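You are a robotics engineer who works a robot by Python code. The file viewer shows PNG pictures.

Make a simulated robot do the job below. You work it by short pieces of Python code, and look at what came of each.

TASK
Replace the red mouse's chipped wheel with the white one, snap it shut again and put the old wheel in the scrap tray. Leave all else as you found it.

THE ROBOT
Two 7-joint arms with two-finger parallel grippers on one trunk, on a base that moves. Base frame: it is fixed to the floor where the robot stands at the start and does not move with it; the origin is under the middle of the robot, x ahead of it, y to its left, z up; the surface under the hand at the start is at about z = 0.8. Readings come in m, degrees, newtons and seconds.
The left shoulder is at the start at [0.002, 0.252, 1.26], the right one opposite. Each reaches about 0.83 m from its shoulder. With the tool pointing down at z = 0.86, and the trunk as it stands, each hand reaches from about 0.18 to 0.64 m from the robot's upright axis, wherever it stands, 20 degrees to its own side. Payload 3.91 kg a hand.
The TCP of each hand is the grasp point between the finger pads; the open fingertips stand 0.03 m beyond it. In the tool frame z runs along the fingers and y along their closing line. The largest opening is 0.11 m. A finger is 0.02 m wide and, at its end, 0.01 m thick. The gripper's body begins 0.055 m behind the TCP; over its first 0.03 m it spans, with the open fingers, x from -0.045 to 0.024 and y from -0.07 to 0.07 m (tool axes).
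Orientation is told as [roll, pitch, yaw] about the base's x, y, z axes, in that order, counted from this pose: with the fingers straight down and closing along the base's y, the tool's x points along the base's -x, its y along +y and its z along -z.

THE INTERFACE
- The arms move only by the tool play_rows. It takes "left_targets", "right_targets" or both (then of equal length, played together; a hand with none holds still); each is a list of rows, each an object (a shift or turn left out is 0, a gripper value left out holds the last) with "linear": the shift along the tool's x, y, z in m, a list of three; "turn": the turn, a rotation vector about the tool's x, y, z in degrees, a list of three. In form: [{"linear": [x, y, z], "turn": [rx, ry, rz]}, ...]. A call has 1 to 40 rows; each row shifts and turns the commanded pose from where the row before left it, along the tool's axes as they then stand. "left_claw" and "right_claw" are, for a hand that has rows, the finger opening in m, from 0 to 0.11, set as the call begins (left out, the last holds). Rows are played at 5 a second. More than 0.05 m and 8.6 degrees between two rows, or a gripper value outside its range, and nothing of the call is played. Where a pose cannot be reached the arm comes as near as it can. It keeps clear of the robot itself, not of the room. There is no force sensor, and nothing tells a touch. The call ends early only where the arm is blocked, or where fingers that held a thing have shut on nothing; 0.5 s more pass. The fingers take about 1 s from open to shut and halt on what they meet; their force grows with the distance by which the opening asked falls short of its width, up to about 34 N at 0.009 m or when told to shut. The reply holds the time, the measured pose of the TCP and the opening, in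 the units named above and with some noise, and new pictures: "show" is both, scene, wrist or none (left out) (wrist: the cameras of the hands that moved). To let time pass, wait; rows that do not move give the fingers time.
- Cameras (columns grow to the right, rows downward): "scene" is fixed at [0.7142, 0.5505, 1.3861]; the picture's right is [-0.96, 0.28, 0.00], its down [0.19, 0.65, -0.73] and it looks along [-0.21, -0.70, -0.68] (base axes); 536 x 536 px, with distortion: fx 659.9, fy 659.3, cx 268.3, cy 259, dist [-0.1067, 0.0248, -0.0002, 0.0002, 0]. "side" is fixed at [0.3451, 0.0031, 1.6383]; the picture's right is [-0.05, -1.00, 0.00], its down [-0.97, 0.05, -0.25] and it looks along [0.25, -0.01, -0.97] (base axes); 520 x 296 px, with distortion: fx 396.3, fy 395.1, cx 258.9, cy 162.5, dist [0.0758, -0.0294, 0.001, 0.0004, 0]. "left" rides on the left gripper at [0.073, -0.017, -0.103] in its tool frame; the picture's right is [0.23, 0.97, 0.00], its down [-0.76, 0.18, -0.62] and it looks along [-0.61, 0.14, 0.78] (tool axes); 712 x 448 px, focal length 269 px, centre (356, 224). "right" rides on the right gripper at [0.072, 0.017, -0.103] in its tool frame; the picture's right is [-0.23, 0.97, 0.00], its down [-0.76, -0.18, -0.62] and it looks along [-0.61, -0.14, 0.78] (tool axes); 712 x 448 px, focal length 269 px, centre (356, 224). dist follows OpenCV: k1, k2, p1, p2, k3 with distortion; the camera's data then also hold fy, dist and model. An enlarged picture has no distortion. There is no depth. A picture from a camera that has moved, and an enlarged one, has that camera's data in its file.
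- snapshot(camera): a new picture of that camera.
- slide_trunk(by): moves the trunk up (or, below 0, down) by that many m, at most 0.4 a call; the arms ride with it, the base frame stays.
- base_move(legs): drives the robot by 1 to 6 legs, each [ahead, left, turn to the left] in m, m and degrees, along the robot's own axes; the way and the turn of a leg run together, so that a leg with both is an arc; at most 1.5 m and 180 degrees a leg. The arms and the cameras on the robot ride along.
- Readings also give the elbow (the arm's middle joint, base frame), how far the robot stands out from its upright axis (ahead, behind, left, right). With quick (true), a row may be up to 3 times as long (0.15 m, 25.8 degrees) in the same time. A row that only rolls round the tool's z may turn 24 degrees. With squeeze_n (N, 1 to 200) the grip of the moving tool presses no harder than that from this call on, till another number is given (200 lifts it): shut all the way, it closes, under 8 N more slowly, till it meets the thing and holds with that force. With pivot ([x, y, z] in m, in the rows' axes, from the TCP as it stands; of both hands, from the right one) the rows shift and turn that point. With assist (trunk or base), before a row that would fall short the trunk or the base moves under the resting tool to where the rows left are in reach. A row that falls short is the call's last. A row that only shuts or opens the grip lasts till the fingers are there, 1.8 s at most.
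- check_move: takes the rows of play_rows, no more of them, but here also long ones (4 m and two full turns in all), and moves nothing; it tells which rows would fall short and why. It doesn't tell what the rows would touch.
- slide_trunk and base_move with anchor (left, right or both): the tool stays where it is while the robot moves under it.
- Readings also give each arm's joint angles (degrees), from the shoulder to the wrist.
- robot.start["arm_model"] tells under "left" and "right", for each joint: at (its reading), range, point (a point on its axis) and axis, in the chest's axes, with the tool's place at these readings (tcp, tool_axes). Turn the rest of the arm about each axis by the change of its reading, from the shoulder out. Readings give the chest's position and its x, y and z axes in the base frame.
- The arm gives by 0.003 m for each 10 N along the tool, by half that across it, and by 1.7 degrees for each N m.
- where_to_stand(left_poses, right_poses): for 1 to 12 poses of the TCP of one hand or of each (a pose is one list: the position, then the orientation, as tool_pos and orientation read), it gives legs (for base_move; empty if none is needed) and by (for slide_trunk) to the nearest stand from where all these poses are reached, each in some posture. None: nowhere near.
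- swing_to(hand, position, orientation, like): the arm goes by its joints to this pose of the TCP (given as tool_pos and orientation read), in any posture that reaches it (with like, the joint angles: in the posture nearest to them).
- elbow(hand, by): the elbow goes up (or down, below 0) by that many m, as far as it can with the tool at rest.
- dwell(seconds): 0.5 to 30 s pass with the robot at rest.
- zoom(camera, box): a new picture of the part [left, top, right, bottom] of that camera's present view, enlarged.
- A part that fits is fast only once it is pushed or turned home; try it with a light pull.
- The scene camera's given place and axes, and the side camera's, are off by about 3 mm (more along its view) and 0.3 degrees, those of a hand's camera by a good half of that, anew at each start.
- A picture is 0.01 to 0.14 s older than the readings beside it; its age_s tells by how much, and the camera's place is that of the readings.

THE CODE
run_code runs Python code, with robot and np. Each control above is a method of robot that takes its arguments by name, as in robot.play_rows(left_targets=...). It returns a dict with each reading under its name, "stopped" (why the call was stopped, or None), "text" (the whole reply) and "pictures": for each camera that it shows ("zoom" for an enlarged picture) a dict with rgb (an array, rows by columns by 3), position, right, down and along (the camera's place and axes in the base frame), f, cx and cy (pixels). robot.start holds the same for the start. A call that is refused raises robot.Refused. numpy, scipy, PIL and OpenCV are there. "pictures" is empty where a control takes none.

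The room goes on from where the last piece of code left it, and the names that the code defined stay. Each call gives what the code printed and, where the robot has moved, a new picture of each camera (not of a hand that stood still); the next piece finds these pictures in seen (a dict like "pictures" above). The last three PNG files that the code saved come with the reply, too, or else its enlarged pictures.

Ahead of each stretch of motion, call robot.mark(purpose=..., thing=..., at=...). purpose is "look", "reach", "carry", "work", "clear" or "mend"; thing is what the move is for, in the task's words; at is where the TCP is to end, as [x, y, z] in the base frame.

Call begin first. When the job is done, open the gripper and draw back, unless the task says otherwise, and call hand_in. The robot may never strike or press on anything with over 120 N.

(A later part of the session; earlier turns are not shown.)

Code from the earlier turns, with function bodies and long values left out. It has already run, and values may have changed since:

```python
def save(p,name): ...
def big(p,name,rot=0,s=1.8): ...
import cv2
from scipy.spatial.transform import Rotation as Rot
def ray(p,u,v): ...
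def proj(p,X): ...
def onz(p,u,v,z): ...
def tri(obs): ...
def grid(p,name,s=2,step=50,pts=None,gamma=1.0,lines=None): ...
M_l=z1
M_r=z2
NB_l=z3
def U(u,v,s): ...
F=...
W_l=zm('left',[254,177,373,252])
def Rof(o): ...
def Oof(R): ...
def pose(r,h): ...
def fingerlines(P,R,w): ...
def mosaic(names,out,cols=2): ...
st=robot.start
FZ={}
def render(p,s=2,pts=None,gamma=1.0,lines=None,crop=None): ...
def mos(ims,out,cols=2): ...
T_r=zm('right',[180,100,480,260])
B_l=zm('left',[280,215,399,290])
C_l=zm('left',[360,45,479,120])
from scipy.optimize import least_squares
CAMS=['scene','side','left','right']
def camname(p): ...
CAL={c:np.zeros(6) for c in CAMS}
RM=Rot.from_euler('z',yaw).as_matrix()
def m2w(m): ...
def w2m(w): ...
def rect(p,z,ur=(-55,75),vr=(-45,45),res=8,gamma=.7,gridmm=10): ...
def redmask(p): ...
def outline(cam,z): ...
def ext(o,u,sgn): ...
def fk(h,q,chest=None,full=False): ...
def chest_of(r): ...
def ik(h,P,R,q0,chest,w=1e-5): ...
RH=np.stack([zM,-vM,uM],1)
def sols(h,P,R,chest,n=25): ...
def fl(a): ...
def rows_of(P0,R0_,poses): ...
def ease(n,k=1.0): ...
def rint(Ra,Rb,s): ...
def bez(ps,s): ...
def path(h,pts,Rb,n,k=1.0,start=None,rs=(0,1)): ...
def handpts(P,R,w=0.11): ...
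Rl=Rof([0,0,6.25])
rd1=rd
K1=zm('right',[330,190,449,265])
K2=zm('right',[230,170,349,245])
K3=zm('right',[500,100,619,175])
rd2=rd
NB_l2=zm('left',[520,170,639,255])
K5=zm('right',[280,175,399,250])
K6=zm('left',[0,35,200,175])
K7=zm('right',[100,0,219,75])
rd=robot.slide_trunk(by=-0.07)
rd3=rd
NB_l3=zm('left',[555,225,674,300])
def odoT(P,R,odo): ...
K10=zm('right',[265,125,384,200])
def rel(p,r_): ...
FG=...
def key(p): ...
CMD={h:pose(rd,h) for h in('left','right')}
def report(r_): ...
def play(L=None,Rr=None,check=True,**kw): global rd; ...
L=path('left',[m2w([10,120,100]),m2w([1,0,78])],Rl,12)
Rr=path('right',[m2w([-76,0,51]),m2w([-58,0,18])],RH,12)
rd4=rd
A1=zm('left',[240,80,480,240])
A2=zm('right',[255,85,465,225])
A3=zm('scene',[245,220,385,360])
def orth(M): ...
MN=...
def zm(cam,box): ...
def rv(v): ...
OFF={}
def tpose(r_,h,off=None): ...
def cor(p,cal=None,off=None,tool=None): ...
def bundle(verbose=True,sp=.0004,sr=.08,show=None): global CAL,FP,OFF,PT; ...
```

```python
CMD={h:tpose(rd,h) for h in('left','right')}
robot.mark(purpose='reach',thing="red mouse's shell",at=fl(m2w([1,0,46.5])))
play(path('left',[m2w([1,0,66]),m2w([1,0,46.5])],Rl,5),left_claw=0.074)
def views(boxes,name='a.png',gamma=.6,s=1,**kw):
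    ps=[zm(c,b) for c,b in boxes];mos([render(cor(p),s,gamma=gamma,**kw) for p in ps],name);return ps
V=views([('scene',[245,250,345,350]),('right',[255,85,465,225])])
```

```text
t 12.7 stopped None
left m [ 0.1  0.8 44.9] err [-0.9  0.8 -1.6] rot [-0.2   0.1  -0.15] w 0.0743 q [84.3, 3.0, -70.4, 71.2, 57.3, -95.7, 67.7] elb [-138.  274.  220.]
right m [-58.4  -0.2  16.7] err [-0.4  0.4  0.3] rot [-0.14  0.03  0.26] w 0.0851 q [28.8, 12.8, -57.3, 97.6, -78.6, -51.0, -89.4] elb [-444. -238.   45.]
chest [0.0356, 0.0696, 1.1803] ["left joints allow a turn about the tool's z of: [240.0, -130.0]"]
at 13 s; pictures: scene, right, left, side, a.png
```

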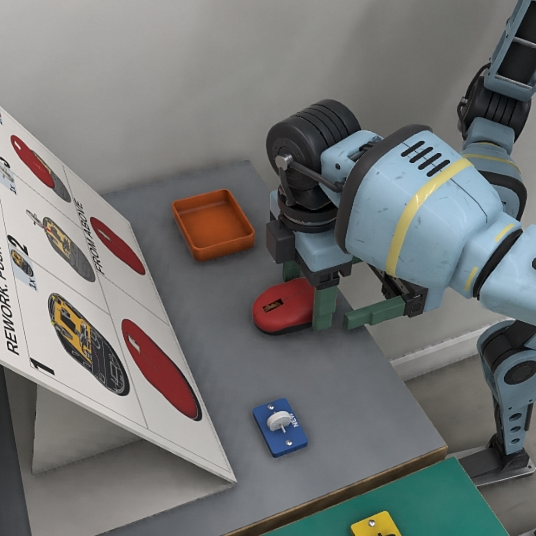

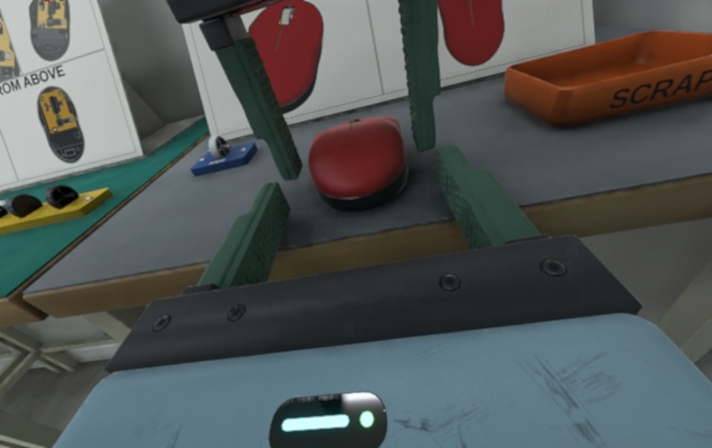

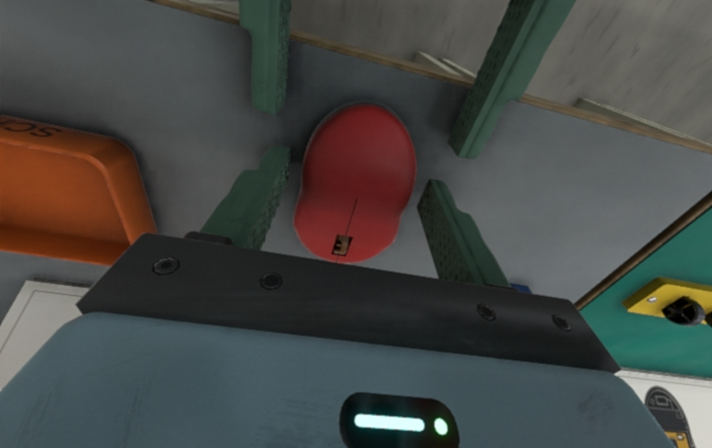

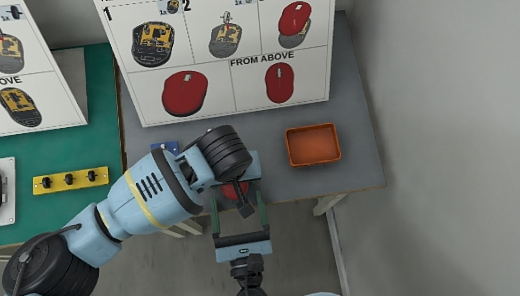

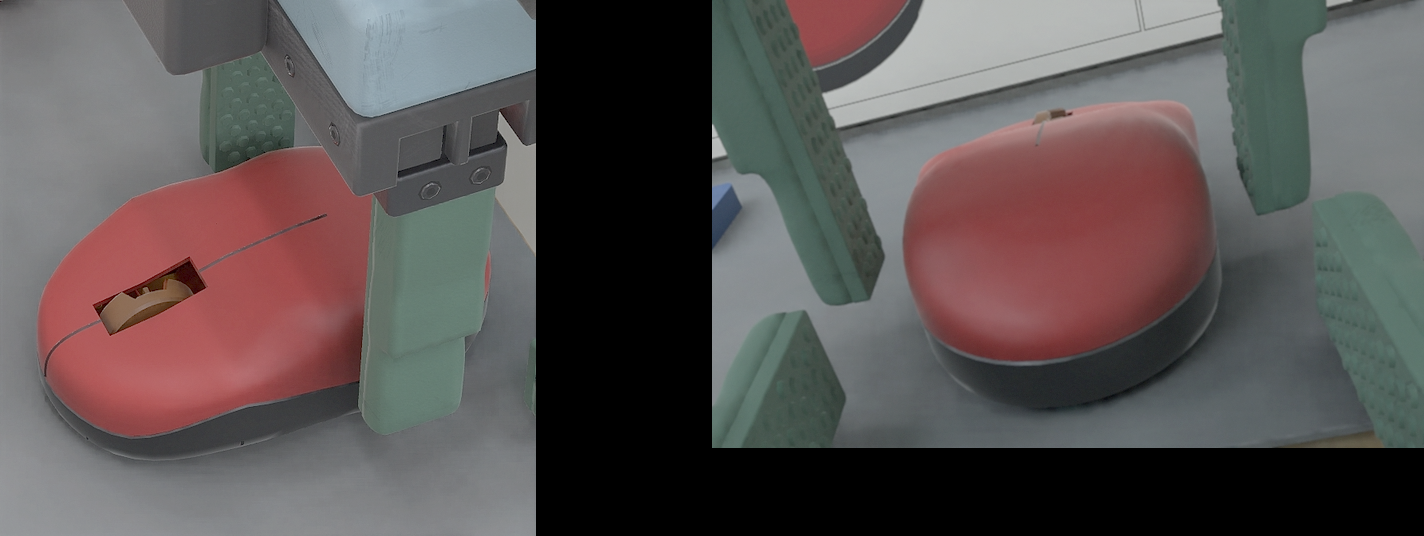

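```python
def fcorner(w,sx,sy): return np.array([sx*(0.01+FP[0]),sy*(w/2+FP[1]),0.03+FP[2]])
def fit_tool(obs,h,r_,sp=.002,sr=.15):
    P,R=pose(r_,h)
    def f(x):
        r=[]
        for q,u,v,Xt in obs:
            X=P+x[:3]+rv(x[3:])@R@Xt;z=(X-q['position'])@q['along']
            r+=list((proj(q,X)-[u,v])/q['f']*z/.0002)
        return np.r_[r,x[:3]/sp,x[3:]/np.radians(sr)]
    s=least_squares(f,np.zeros(6),x_scale=.001);return P+s.x[:3],rv(s.x[3:])@R,s.cost
q=cor(V[1],tool=tpose(rd4,'right'));w=rd['left_gripper_width']
P,R,c=fit_tool([(q,159,299,fcorner(w,1,1)),(q,174,258,fcorner(w,-1,1)),(q,544,215,fcorner(w,1,-1))],'left',rd);print(w2m(P),c)
for r_ in (st,rd1,rd2,rd3,rd4,rd):
    print(r_['t'],[(w2m(fk(h,r_[h+'_joint angles'],chest_of(r_))[0])-w2m(tpose(r_,h)[0])).round(1) for h in('left','right')])
```

```text
[ 1.2871  0.3804 45.2031] 3.215062267994609
0.0 [array([-0.2,  0.9, -0.5]), array([-0.6, -0.1,  0.2])]
4.0 [array([0.2, 0.7, 0.6]), array([ 0.9,  0.8, -1.1])]
7.4 [array([ 0.9, -1.5, -0.5]), array([ 1. , -0.7, -0.1])]
8.8 [array([-0.8, -0.7, -0.1]), array([-0.2,  0.6, -1.5])]
11.4 [array([-0.4,  0.3, -0.6]), array([-0.4,  0.8, -1.2])]
12.7 [array([-0.6,  0.2,  0.2]), array([ 0.1,  0.6, -0.7])]
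at 13 s; pictures: none, as the robot has not moved
```

```python
CMD['left']=(P,CMD['left'][1])
def dm(d): return RM@np.array(d,float)/1000
def shift(h,d,n,k=1.0,R=None): return path(h,[CMD[h][0]+dm(d)],CMD[h][1] if R is None else R,n,k)
play(shift('left',[0,-0.3,1.2],1),left_claw=0.0,check=False)
if rd['left_gripper_width']>0.062: play(shift('left',[0,0,0],1),check=False)
rd5=rd
V5=views([('scene',[245,250,345,350]),('right',[255,85,465,225]),('left',[235,95,485,275])])
```

```text
t 13.6 stopped None
left m [ 0.1  1.4 47.4] err [-1.2  1.3  1. ] rot [-0.4  -0.3  -0.15] w 0.0588 q [84.3, 3.4, -70.4, 72.0, 57.0, -95.6, 67.9] elb [-138.  278.  221.]
right m [-58.4  -0.3  16.7] err [-0.4  0.3  0.3] rot [ 0.03 -0.07 -0.04] w 0.0851 q [28.8, 12.8, -57.3, 97.6, -78.6, -51.0, -89.4] elb [-444. -238.   45.]
chest [0.0356, 0.0696, 1.1803] ["left joints allow a turn about the tool's z of: [240.0, -130.0]"]
at 14 s; pictures: scene, left, side, a.png
```

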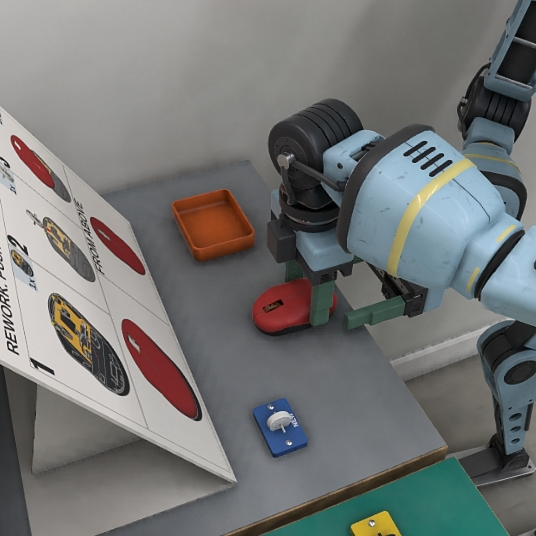

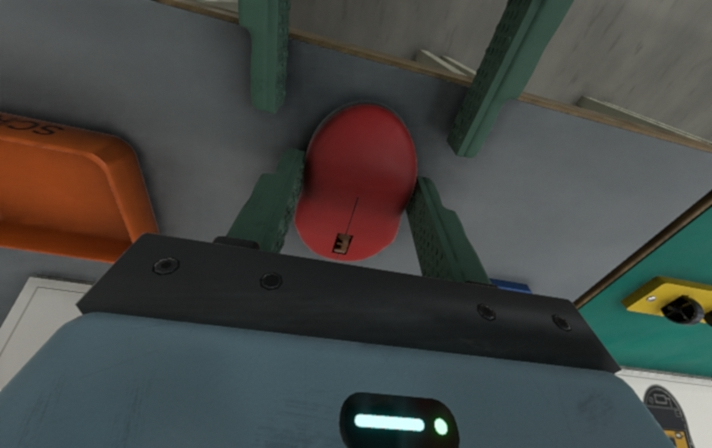

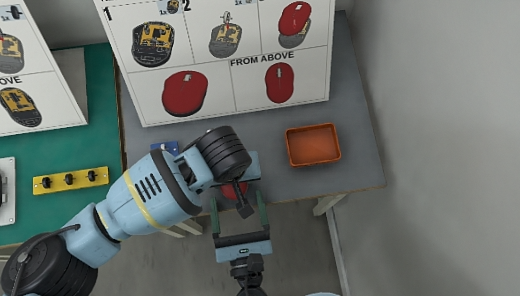

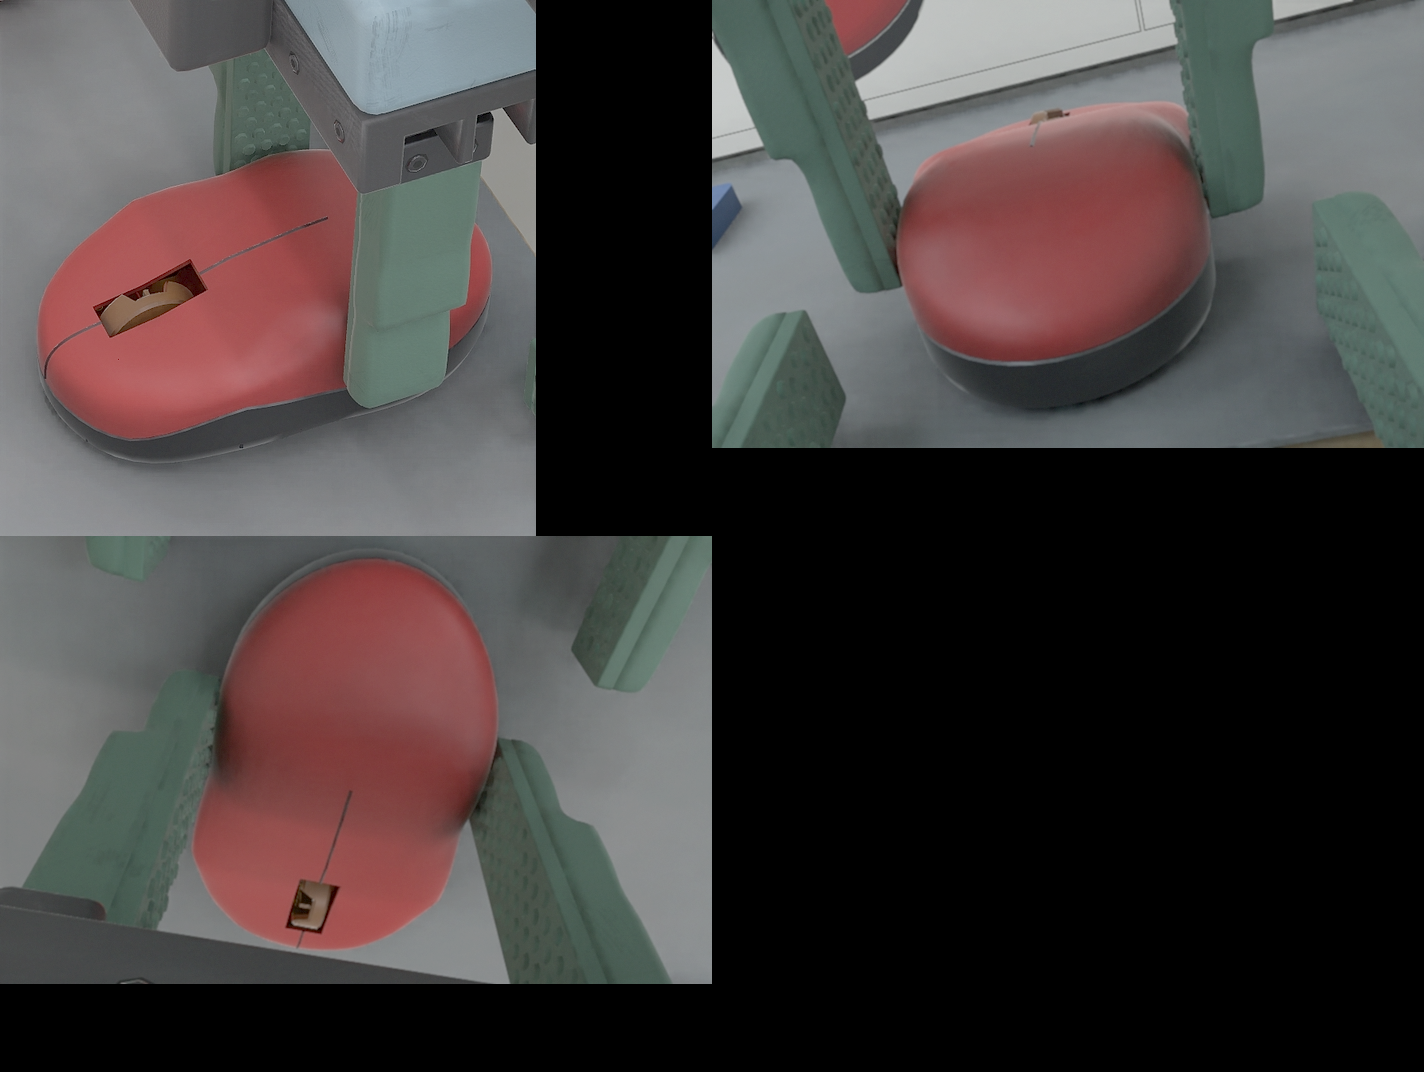

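```python
robot.mark(purpose='work',thing="red mouse's shell",at=fl(CMD['left'][0]+dm([0,0,16])))
play(shift('left',[0,0,16],4))
rd6=rd
V6=views([('scene',[240,240,350,350]),('right',[255,65,465,215]),('left',[235,95,485,275])])
```

```text
t 14.7 stopped None
left m [ 1.3  1.1 63.2] err [0.  1.  0.8] rot [-0.4  -0.3  -0.15] w 0.0588 q [85.4, 3.5, -69.4, 73.1, 57.7, -97.4, 68.3] elb [-135.  281.  227.]
right m [-58.4  -0.3  16.7] err [-0.4  0.3  0.3] rot [-0.06 -0.03  0.16] w 0.0851 q [28.8, 12.8, -57.3, 97.6, -78.6, -51.0, -89.4] elb [-444. -238.   45.]
chest [0.0356, 0.0696, 1.1803] ["left joints allow a turn about the tool's z of: [240.0, -130.0]"]
at 15 s; pictures: scene, left, side, a.png
```

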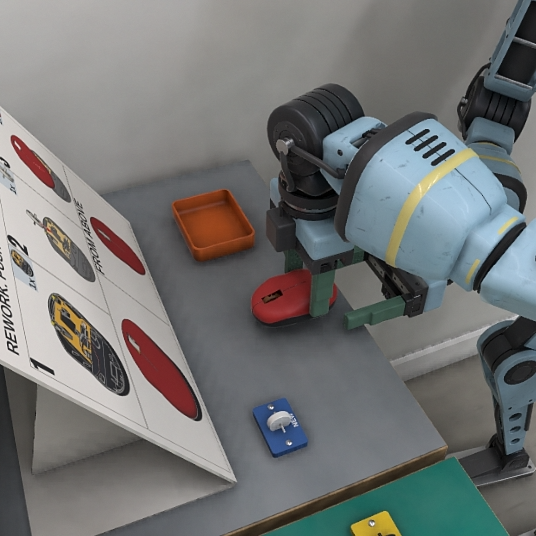

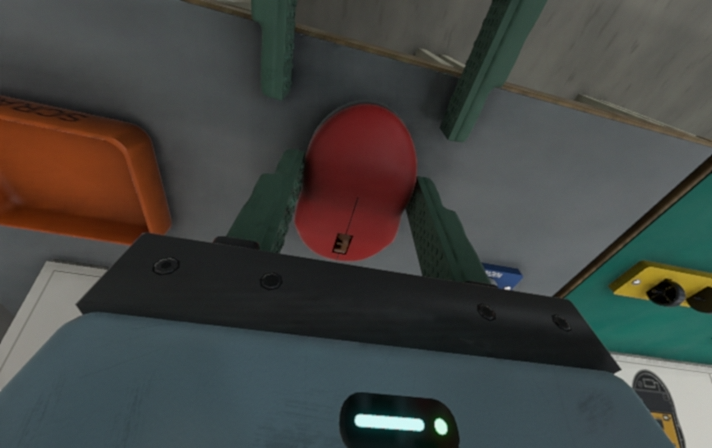

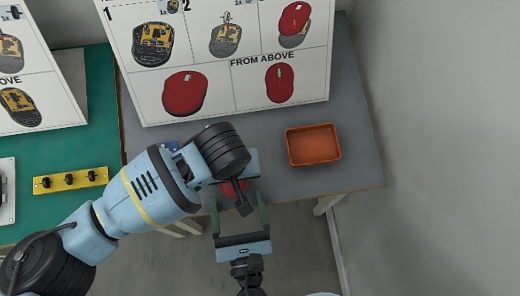

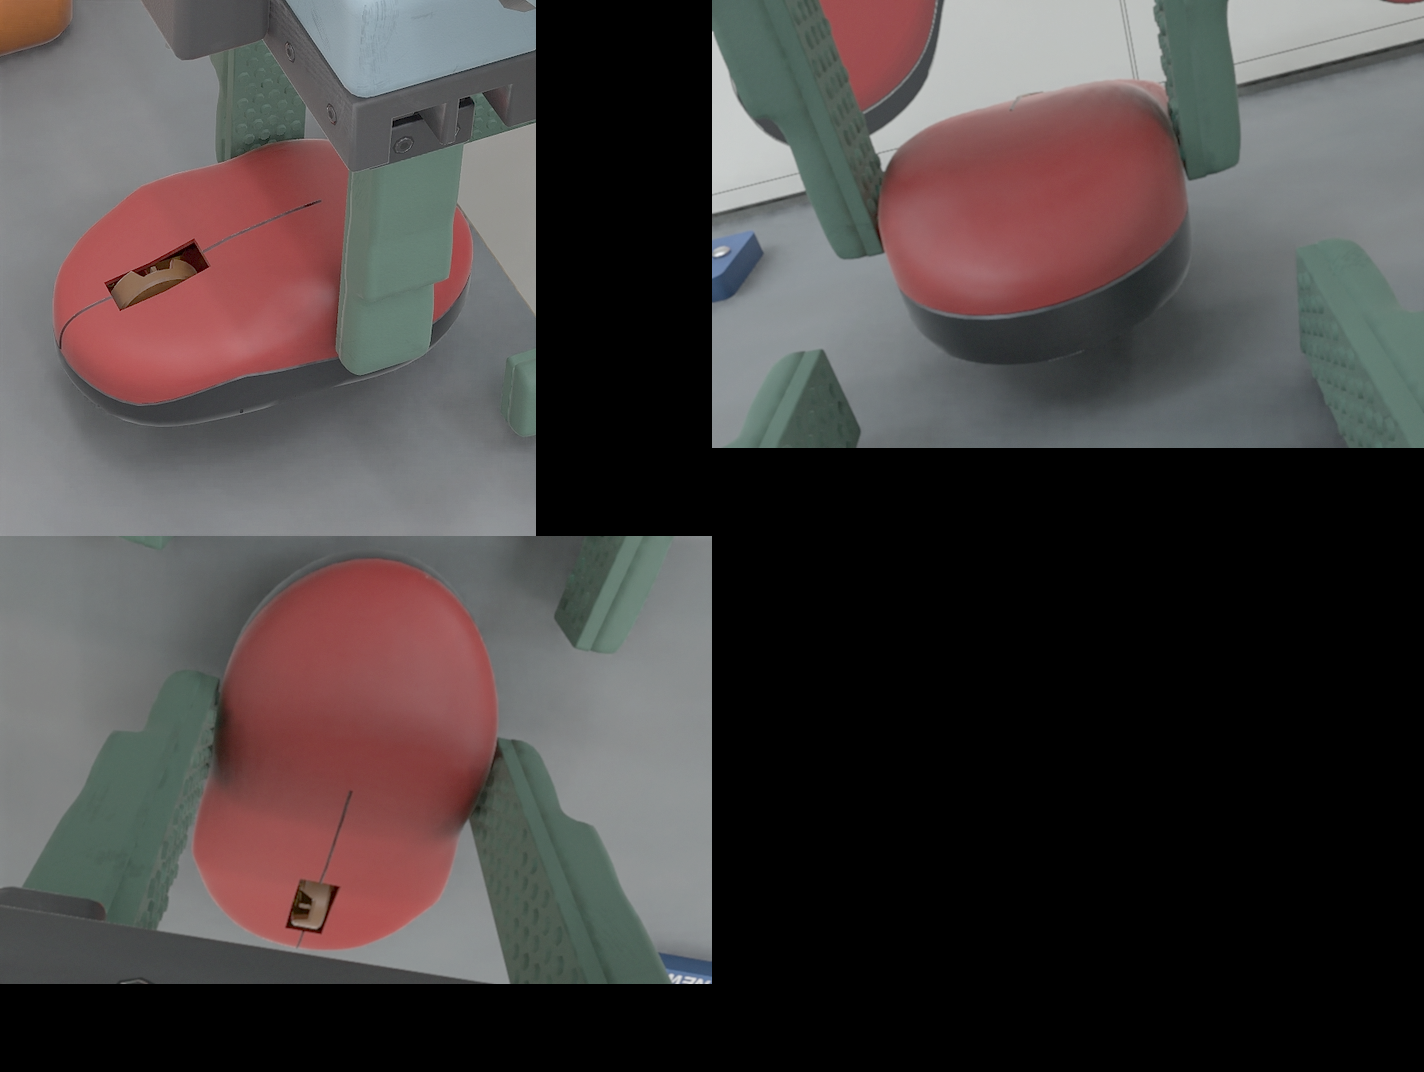

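```python
PrH=m2w([-17,0.8,16.4])
robot.mark(purpose='reach',thing="red mouse's base",at=fl(PrH))
play(shift('left',[-17,0,0],6),path('right',[PrH],RH,6),right_claw=0.07)
rd7=rd
V7=views([('scene',[255,240,385,370]),('right',[235,65,505,265]),('left',[215,35,505,275])])
```

```text
t 16.3 stopped None
left m [-15.7   0.9  62.8] err [0.  0.8 0.4] rot [-0.4  -0.3  -0.15] w 0.0588 q [84.1, 4.4, -69.5, 77.5, 57.4, -98.8, 71.3] elb [-137.  285.  220.]
right m [-15.9   2.   15. ] err [ 1.1  1.2 -1.4] rot [-0.2   0.04  0.15] w 0.0699 q [33.6, 10.0, -55.5, 91.3, -76.5, -48.2, -89.0] elb [-416. -223.   52.]
chest [0.0356, 0.0696, 1.1803] ["left joints allow a turn about the tool's z of: [250.0, -120.0]", "right joints allow a turn about the tool's z of: [260.0, -90.0]"]
at 16 s; pictures: scene, right, left, side, a.png
```

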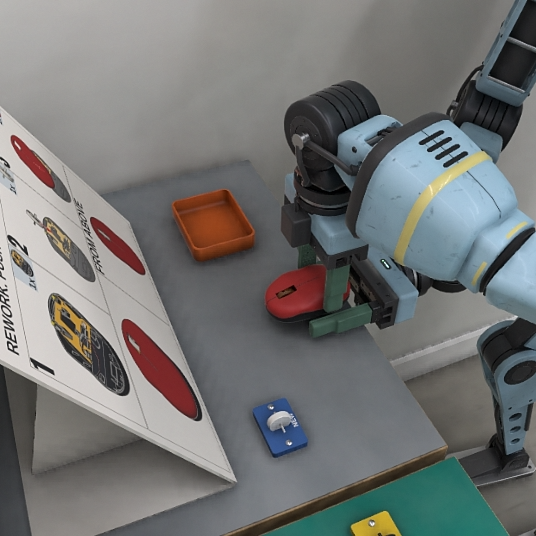

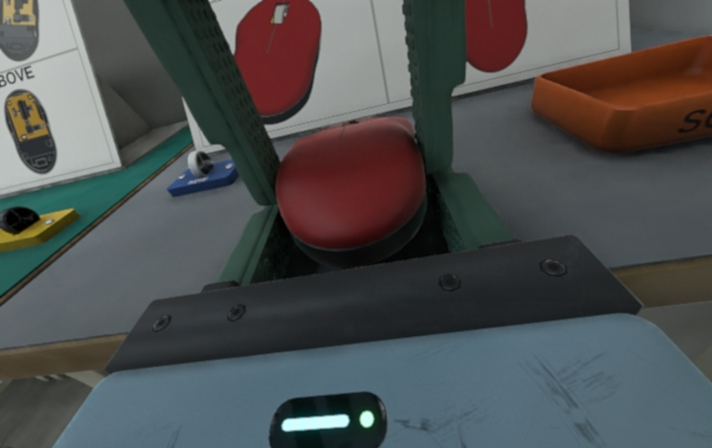

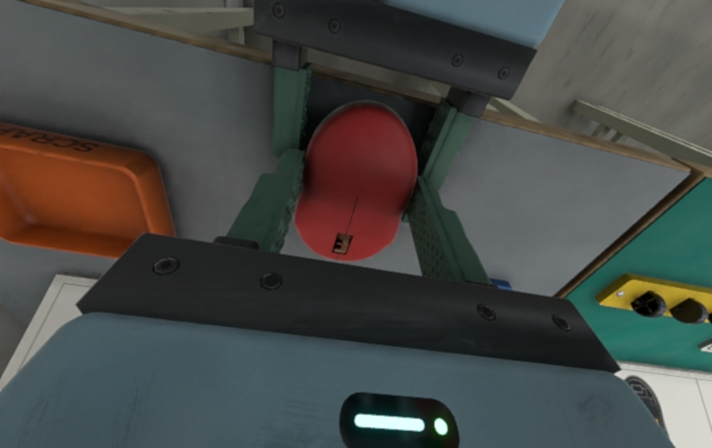

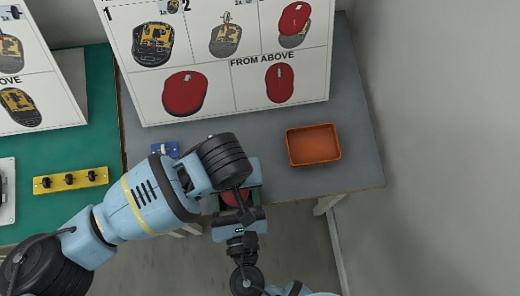

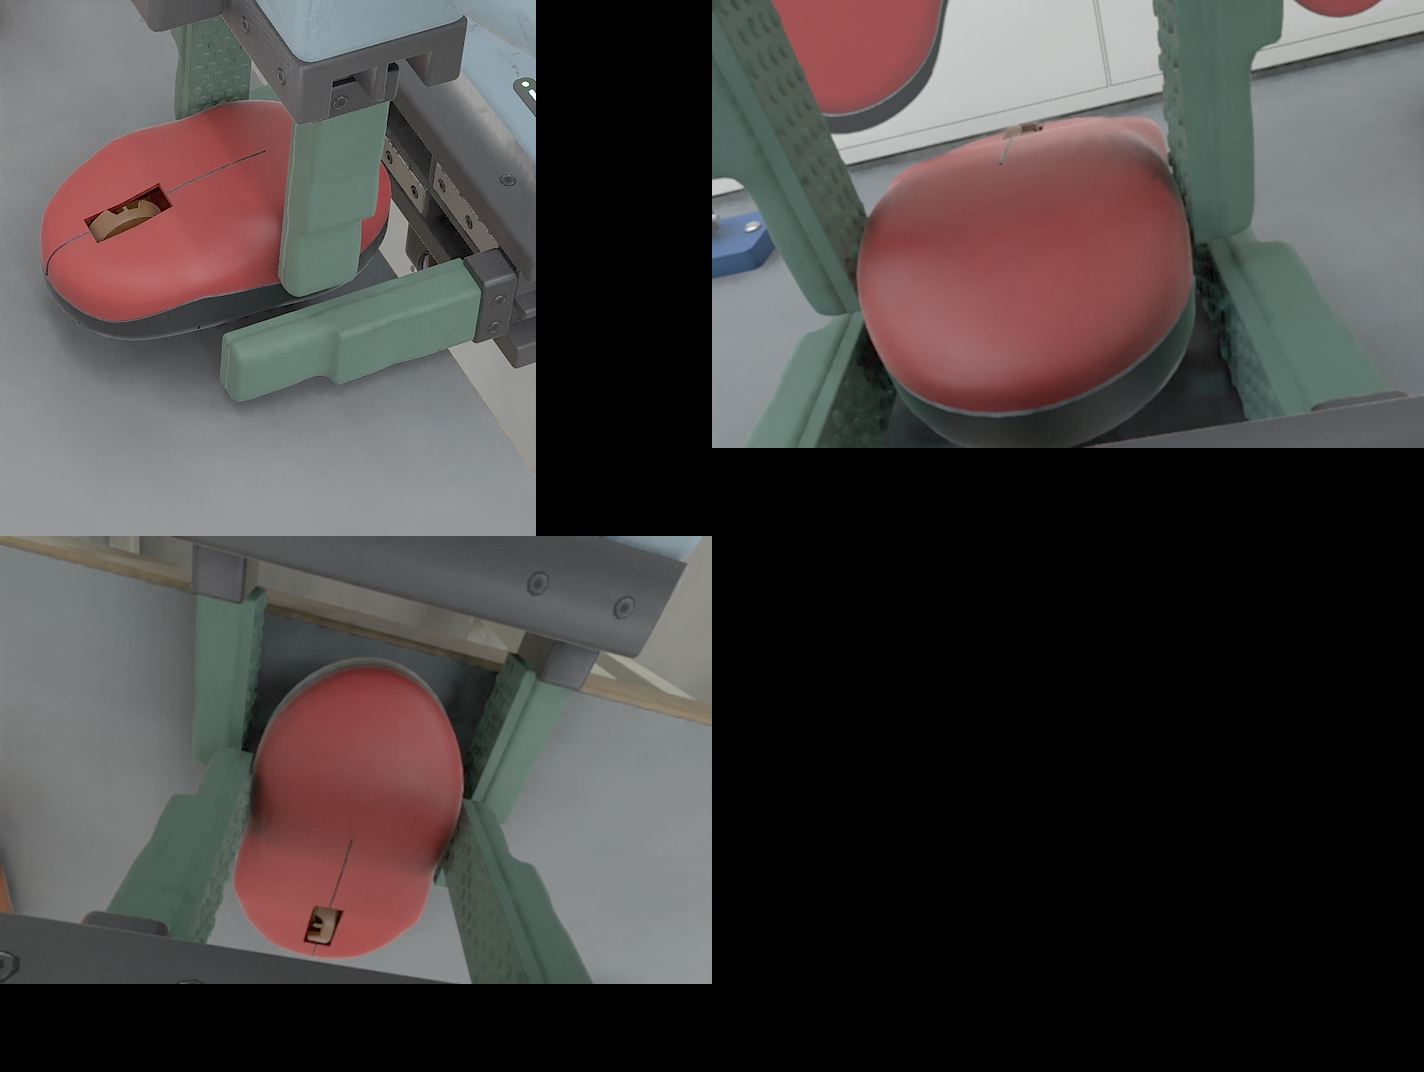

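```python
MOUSE={k:w2m(PT[k]) for k in ('groove_end','slot_RL','slot_RR','slot_FL','slot_FR')}
X,e=tri([(cor(V7[0]),265,152),(cor(V7[1]),288,164),(cor(V7[2]),352,840-536)]);print(w2m(X),e)
X,e=tri([(cor(V7[0]),265,152),(cor(V7[1]),288,164)]);print(w2m(X),e)
P,R=pose(rd7,'right');print(proj(cor(V7[0]),P+R@fcorner(.07,1,-1)))
def fit_body(obs,model,P0,R0_,sp=.005,sr=2.):
    def f(x):
        r=[]
        for q,u,v,k in obs:
            X=P0+x[:3]+rv(x[3:])@R0_@(np.array(model[k])/1000);z=(X-q['position'])@q['along']
            r+=list((proj(q,X)-[u,v])/q['f']*z/.0001)
        return np.r_[r,x[:3]/sp,x[3:]/np.radians(sr)]
    s=least_squares(f,np.zeros(6),x_scale=.001);return P0+s.x[:3],rv(s.x[3:])@R0_,s.cost
def mrot(R): return (RM.T@Rot.from_matrix(R@RM.T).as_rotvec(degrees=True)).round(2)
S7=zm('left',[290,185,409,260]);render(S7,2,gamma=.6).save('a.png')
```

```text
[-15.9787   0.9928  51.3302] [0.37, 0.29, 0.62]
[-16.258    1.2247  51.2934] [0.01, 0.01]
[221.2105 336.2834]
at 16 s; pictures: a.png
```

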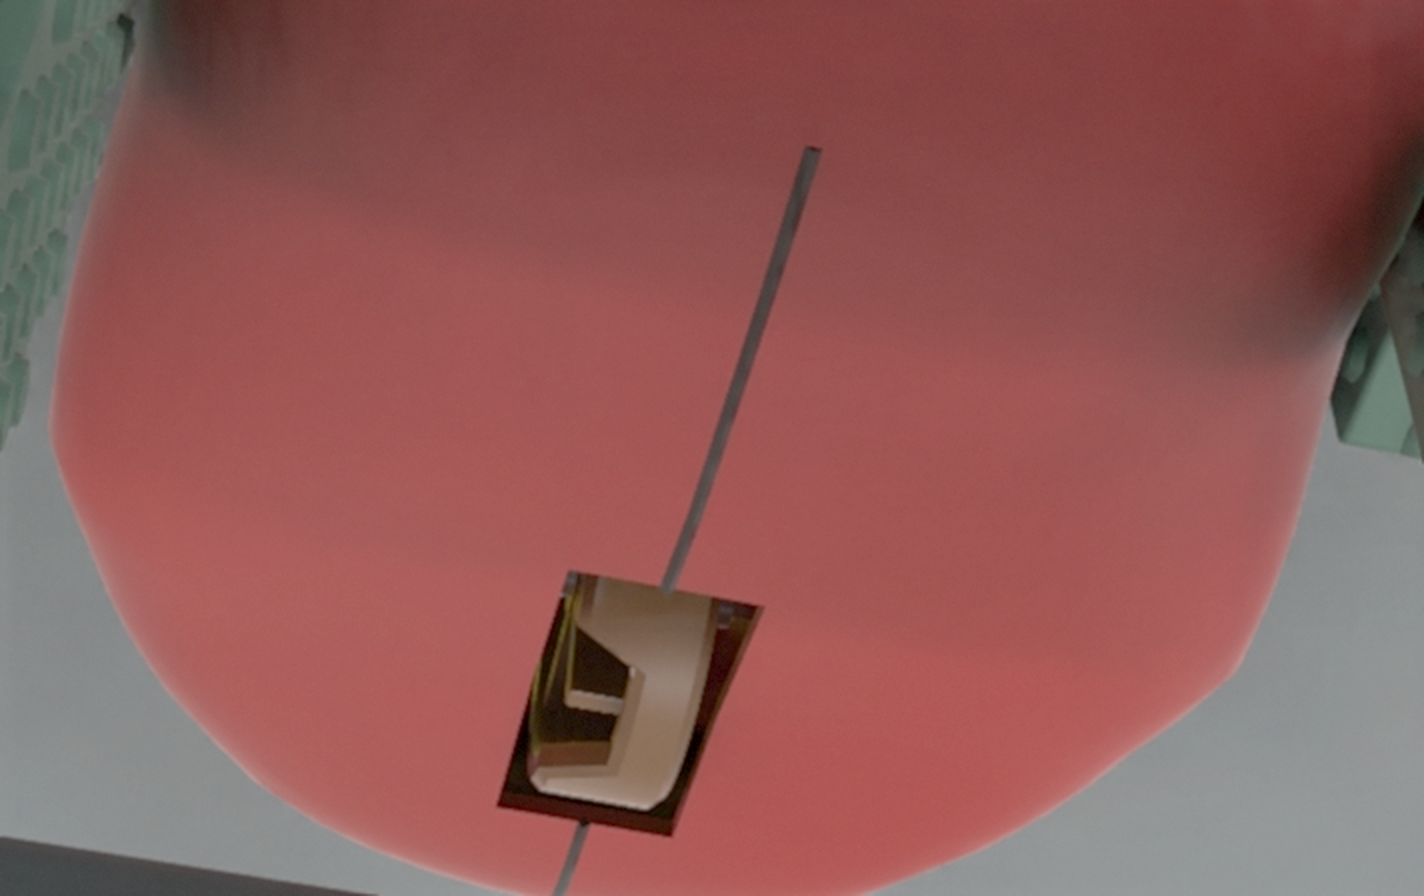

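```python
CMD['right']=(pose(rd7,'right')[0],CMD['right'][1])
play(None,shift('right',[0,-0.7,1.8],1),right_claw=0.0,check=False)
rd8=rd
def mv(boxes,name='a.png',gamma=.6,s=1,**kw): return views(boxes,name,gamma,s,**kw)
V8=views([('scene',[260,250,360,350]),('right',[235,85,475,270]),('left',[290,185,409,260]),('left',[215,35,505,275])])
```

```text
t 17.2 stopped None
left m [-16.1   0.4  64.3] err [-0.4  0.3  1.9] rot [-0.4  -0.2  -0.15] w 0.0588 q [84.2, 4.3, -69.5, 77.5, 57.5, -98.9, 71.3] elb [-137.  285.  220.]
right m [-17.1   1.3  16.8] err [-1.2  0.   0. ] rot [-0.28  0.11 -0.05] w 0.0589 q [33.6, 10.1, -55.4, 91.7, -76.0, -48.3, -89.7] elb [-419. -222.   50.]
chest [0.0356, 0.0696, 1.1803] ["right joints allow a turn about the tool's z of: [260.0, -90.0]"]
at 17 s; pictures: scene, right, side, a.png
```

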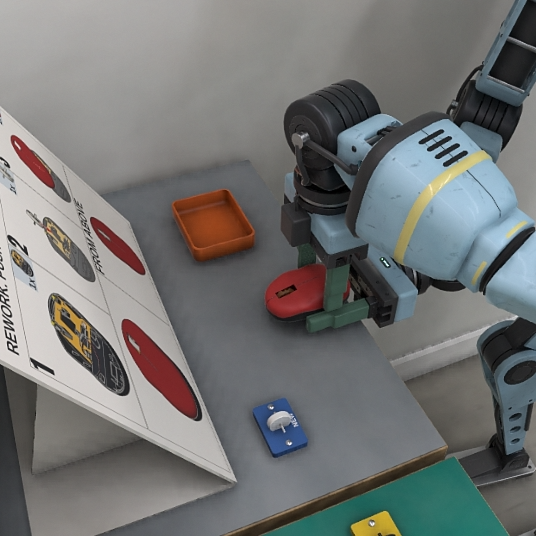

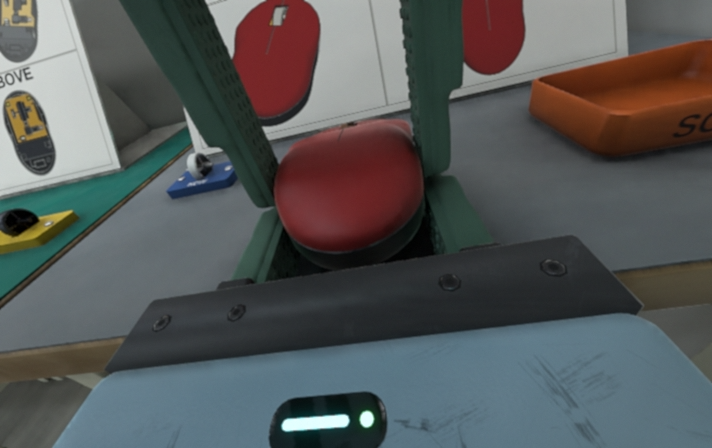

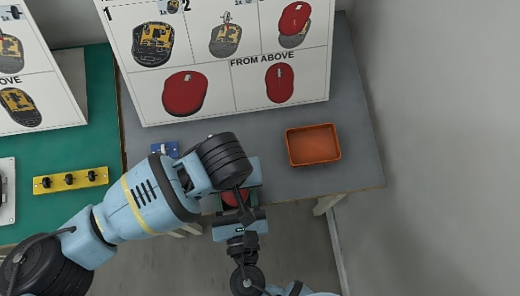

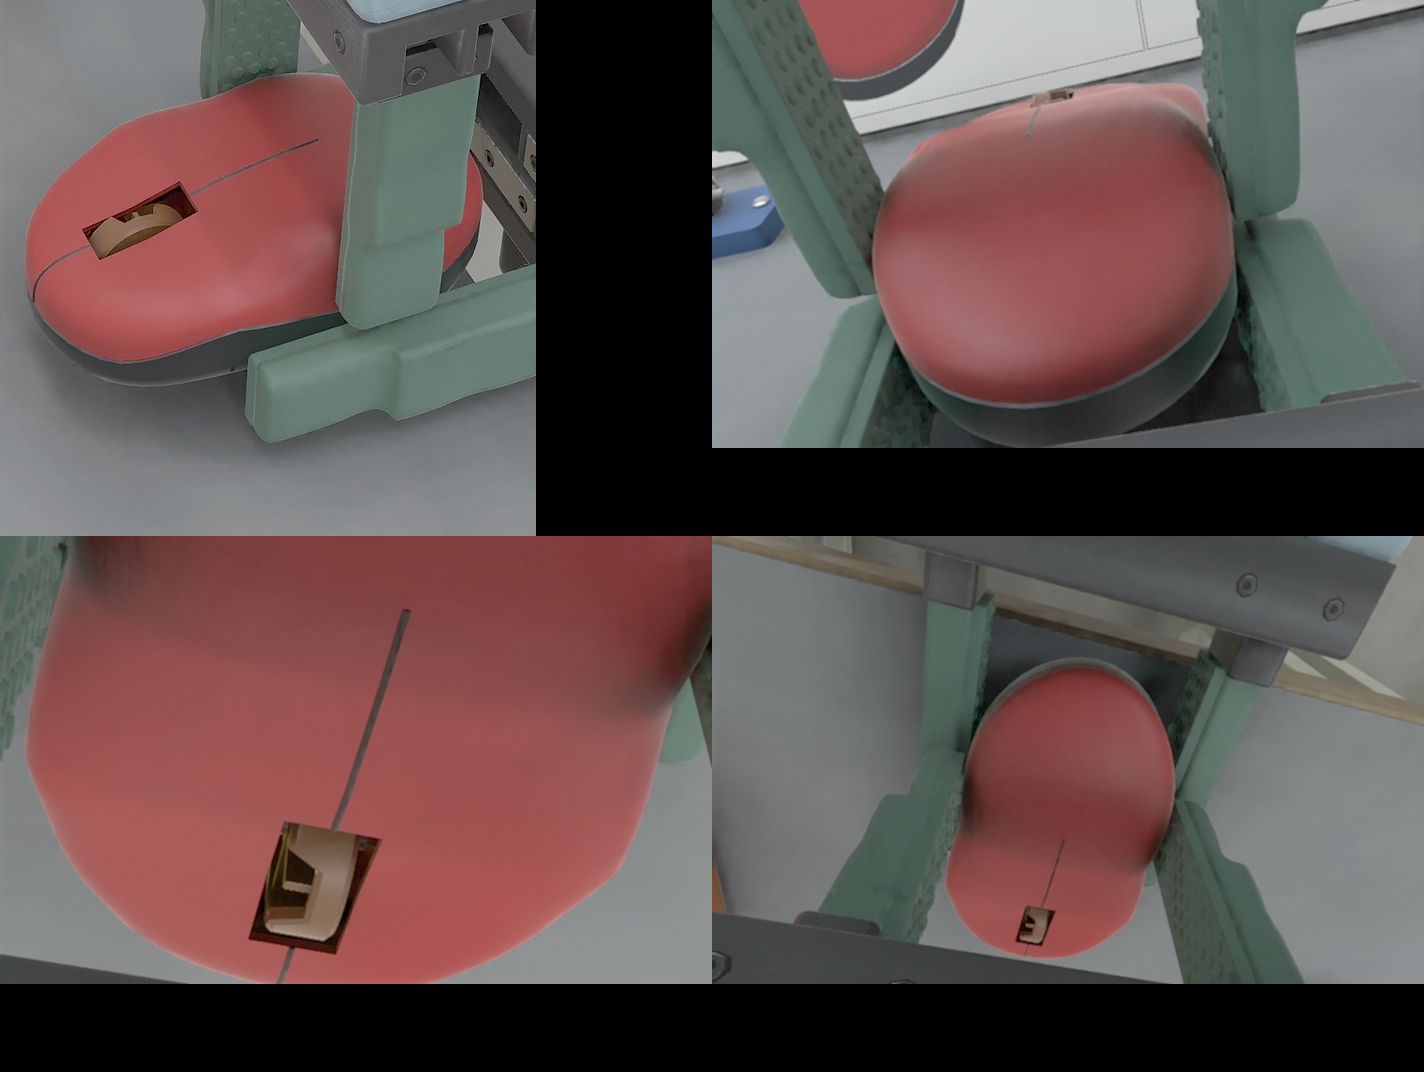

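```python
CMD_closed={h:CMD[h] for h in CMD}
REF_r=zm('right',[290,95,409,170]);REF_rl=zm('right',[235,160,354,235]);REF_rr=zm('right',[370,130,489,205])
robot.mark(purpose='work',thing="red mouse's shell",at=fl(CMD['left'][0]+dm([0,0,10])))
play(shift('left',[0,0,10],6,k=.5))
rd9=rd
STD=[('scene',[260,250,360,350]),('right',[235,85,475,270]),('left',[290,185,409,260]),('left',[215,35,505,275])]
V9=views(STD)
```

```text
t 18.7 stopped None
left m [-15.6  -0.1  74. ] err [ 0.1 -0.2  1.6] rot [-0.5  -0.3  -0.15] w 0.0588 q [84.9, 4.2, -68.9, 78.1, 57.9, -99.9, 71.6] elb [-135.  285.  224.]
right m [-17.1   1.3  16.7] err [-1.2  0.  -0.1] rot [-0.27  0.13  0.15] w 0.0589 q [33.6, 10.1, -55.4, 91.7, -76.0, -48.2, -89.6] elb [-419. -222.   50.]
chest [0.0356, 0.0696, 1.1803] ["left joints allow a turn about the tool's z of: [250.0, -110.0]"]
at 19 s; pictures: scene, right, left, side, a.png
```

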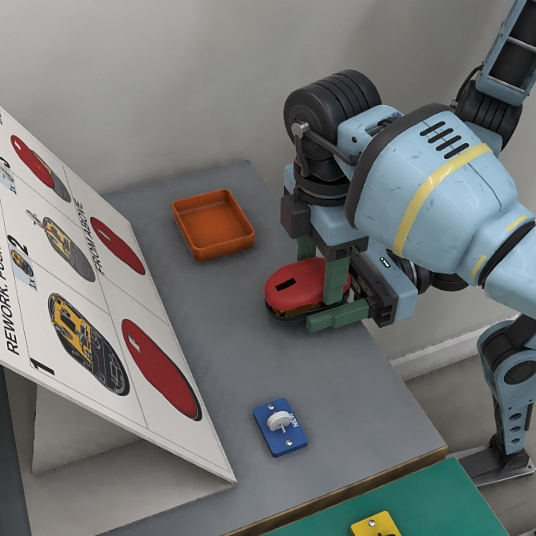

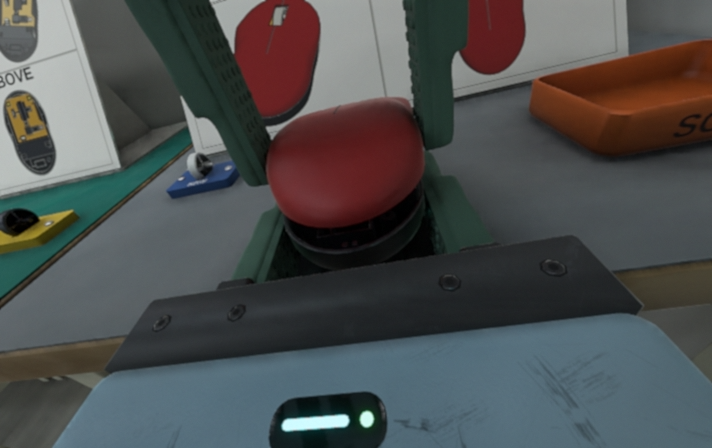

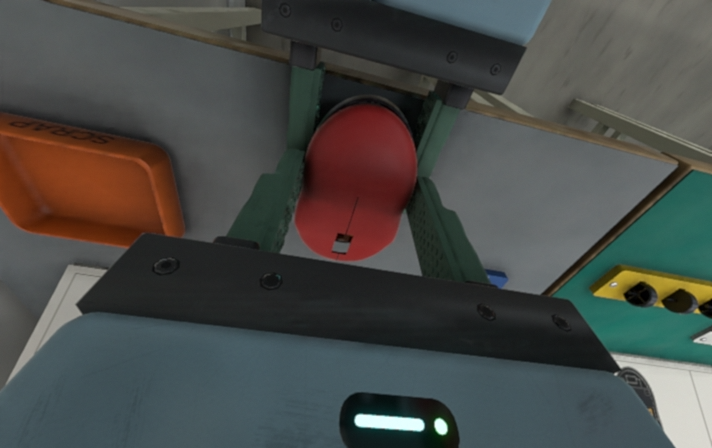

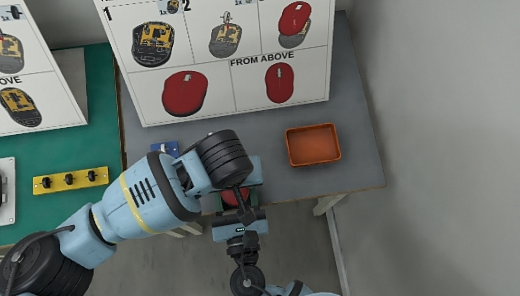

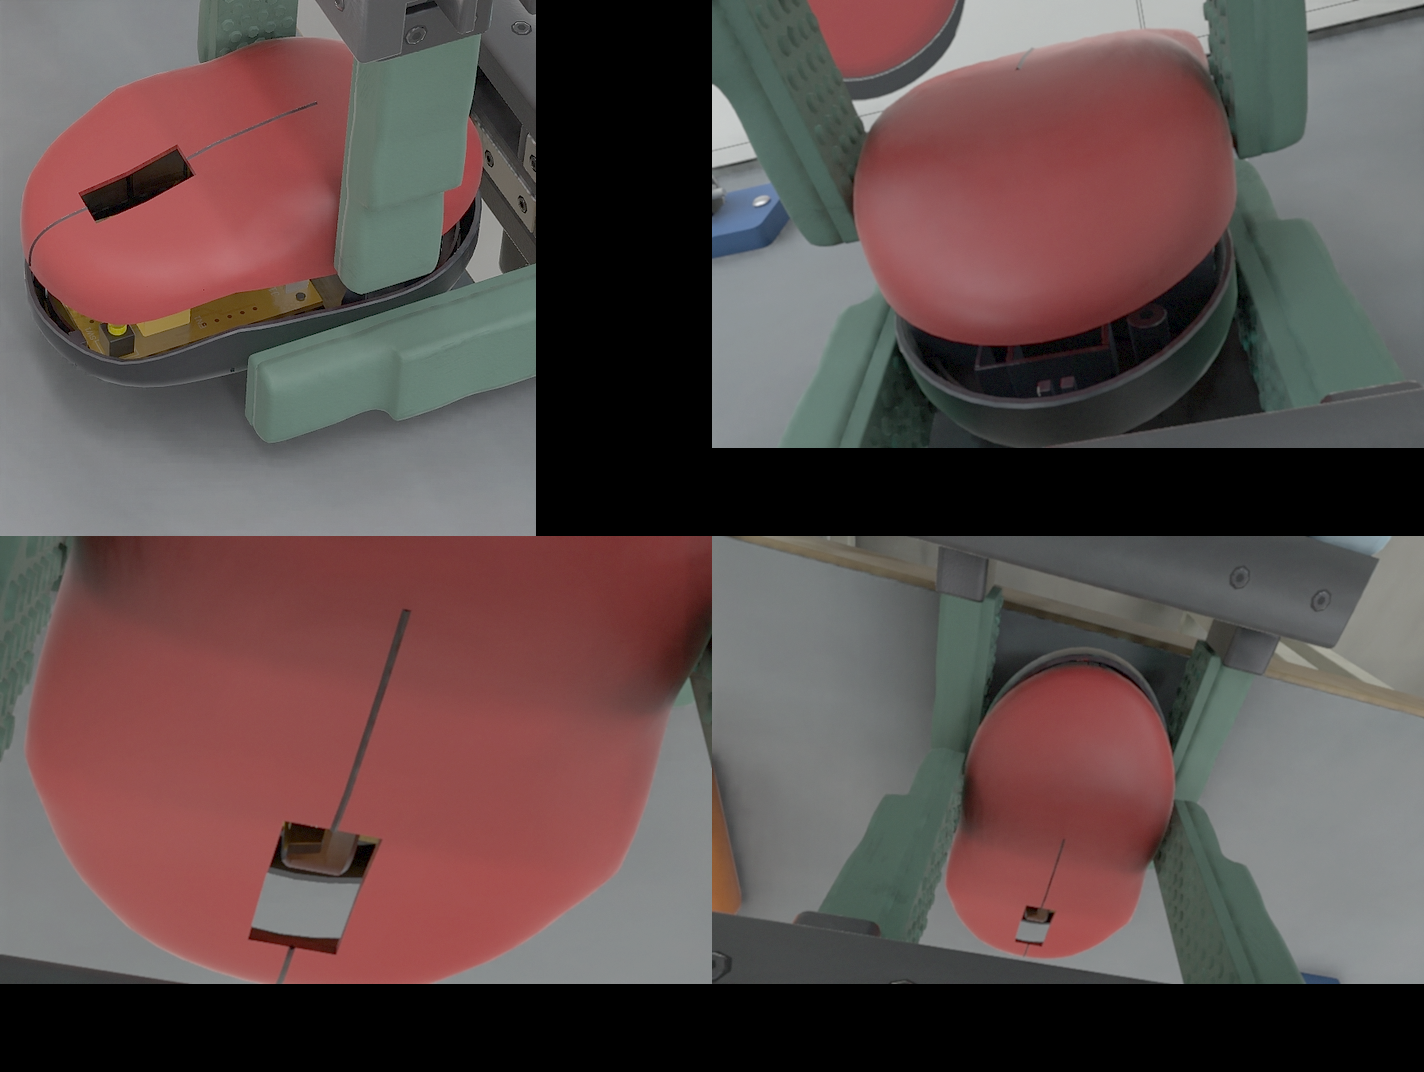

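```python
Pl=w2m(CMD['left'][0]);print(Pl)
tgt=m2w([-4,105,46])
robot.mark(purpose='carry',thing="red mouse's shell",at=fl(m2w([-4,105,36])))
L=path('left',[m2w([Pl[0],Pl[1],118]),m2w([-10,30,100]),m2w([-4,105,105]),m2w([-4,105,75]),tgt],CMD['left'][1],13,k=.8)
for P,_ in L: print(w2m(P).round(),end=' ')
play(L)
rd10=rd
V10=views([('scene',[270,320,390,440]),('right',[0,140,260,320]),('left',[290,185,409,260]),('side',[150,140,270,215])])
I_sc=zm('scene',[260,255,350,345]);render(I_sc,2,gamma=.6).save('b.png')
I_l=zm('left',[30,70,230,230]);I_r=zm('right',[290,100,409,175]);mos([render(I_l,1.5,gamma=.6),render(I_r,1.5,gamma=.6)],'c.png',1)
```

```text
[-15.7129   0.0804  72.4031]
[-16.   0.  78.] [-15.   2.  87.] [-15.   7.  95.] [-13.  18. 100.] [-11.  33. 102.] [ -9.  52. 100.] [-7. 71. 95.] [-6. 87. 88.] [-5. 97. 78.] [ -4. 103.  68.] [ -4. 105.  58.] [ -4. 105.  50.] [ -4. 105.  46.] t 21.6 stopped None
left m [ -4.1 105.5  47.2] err [-0.1  0.5  1.2] rot [-0.4  -0.2  -0.15] w 0.0588 q [80.7, 20.6, -68.1, 89.5, 59.4, -97.4, 67.0] elb [-146.  380.  211.]
right m [-17.1   1.4  16.9] err [-1.2  0.1  0.1] rot [-0.27  0.14 -0.05] w 0.0589 q [33.6, 10.1, -55.4, 91.7, -76.0, -48.2, -89.6] elb [-419. -222.   50.]
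chest [0.0355, 0.0696, 1.1805] ["left joints allow a turn about the tool's z of: [240.0, -120.0]"]
at 22 s; pictures: scene, left, side, a.png, b.png, c.png
```

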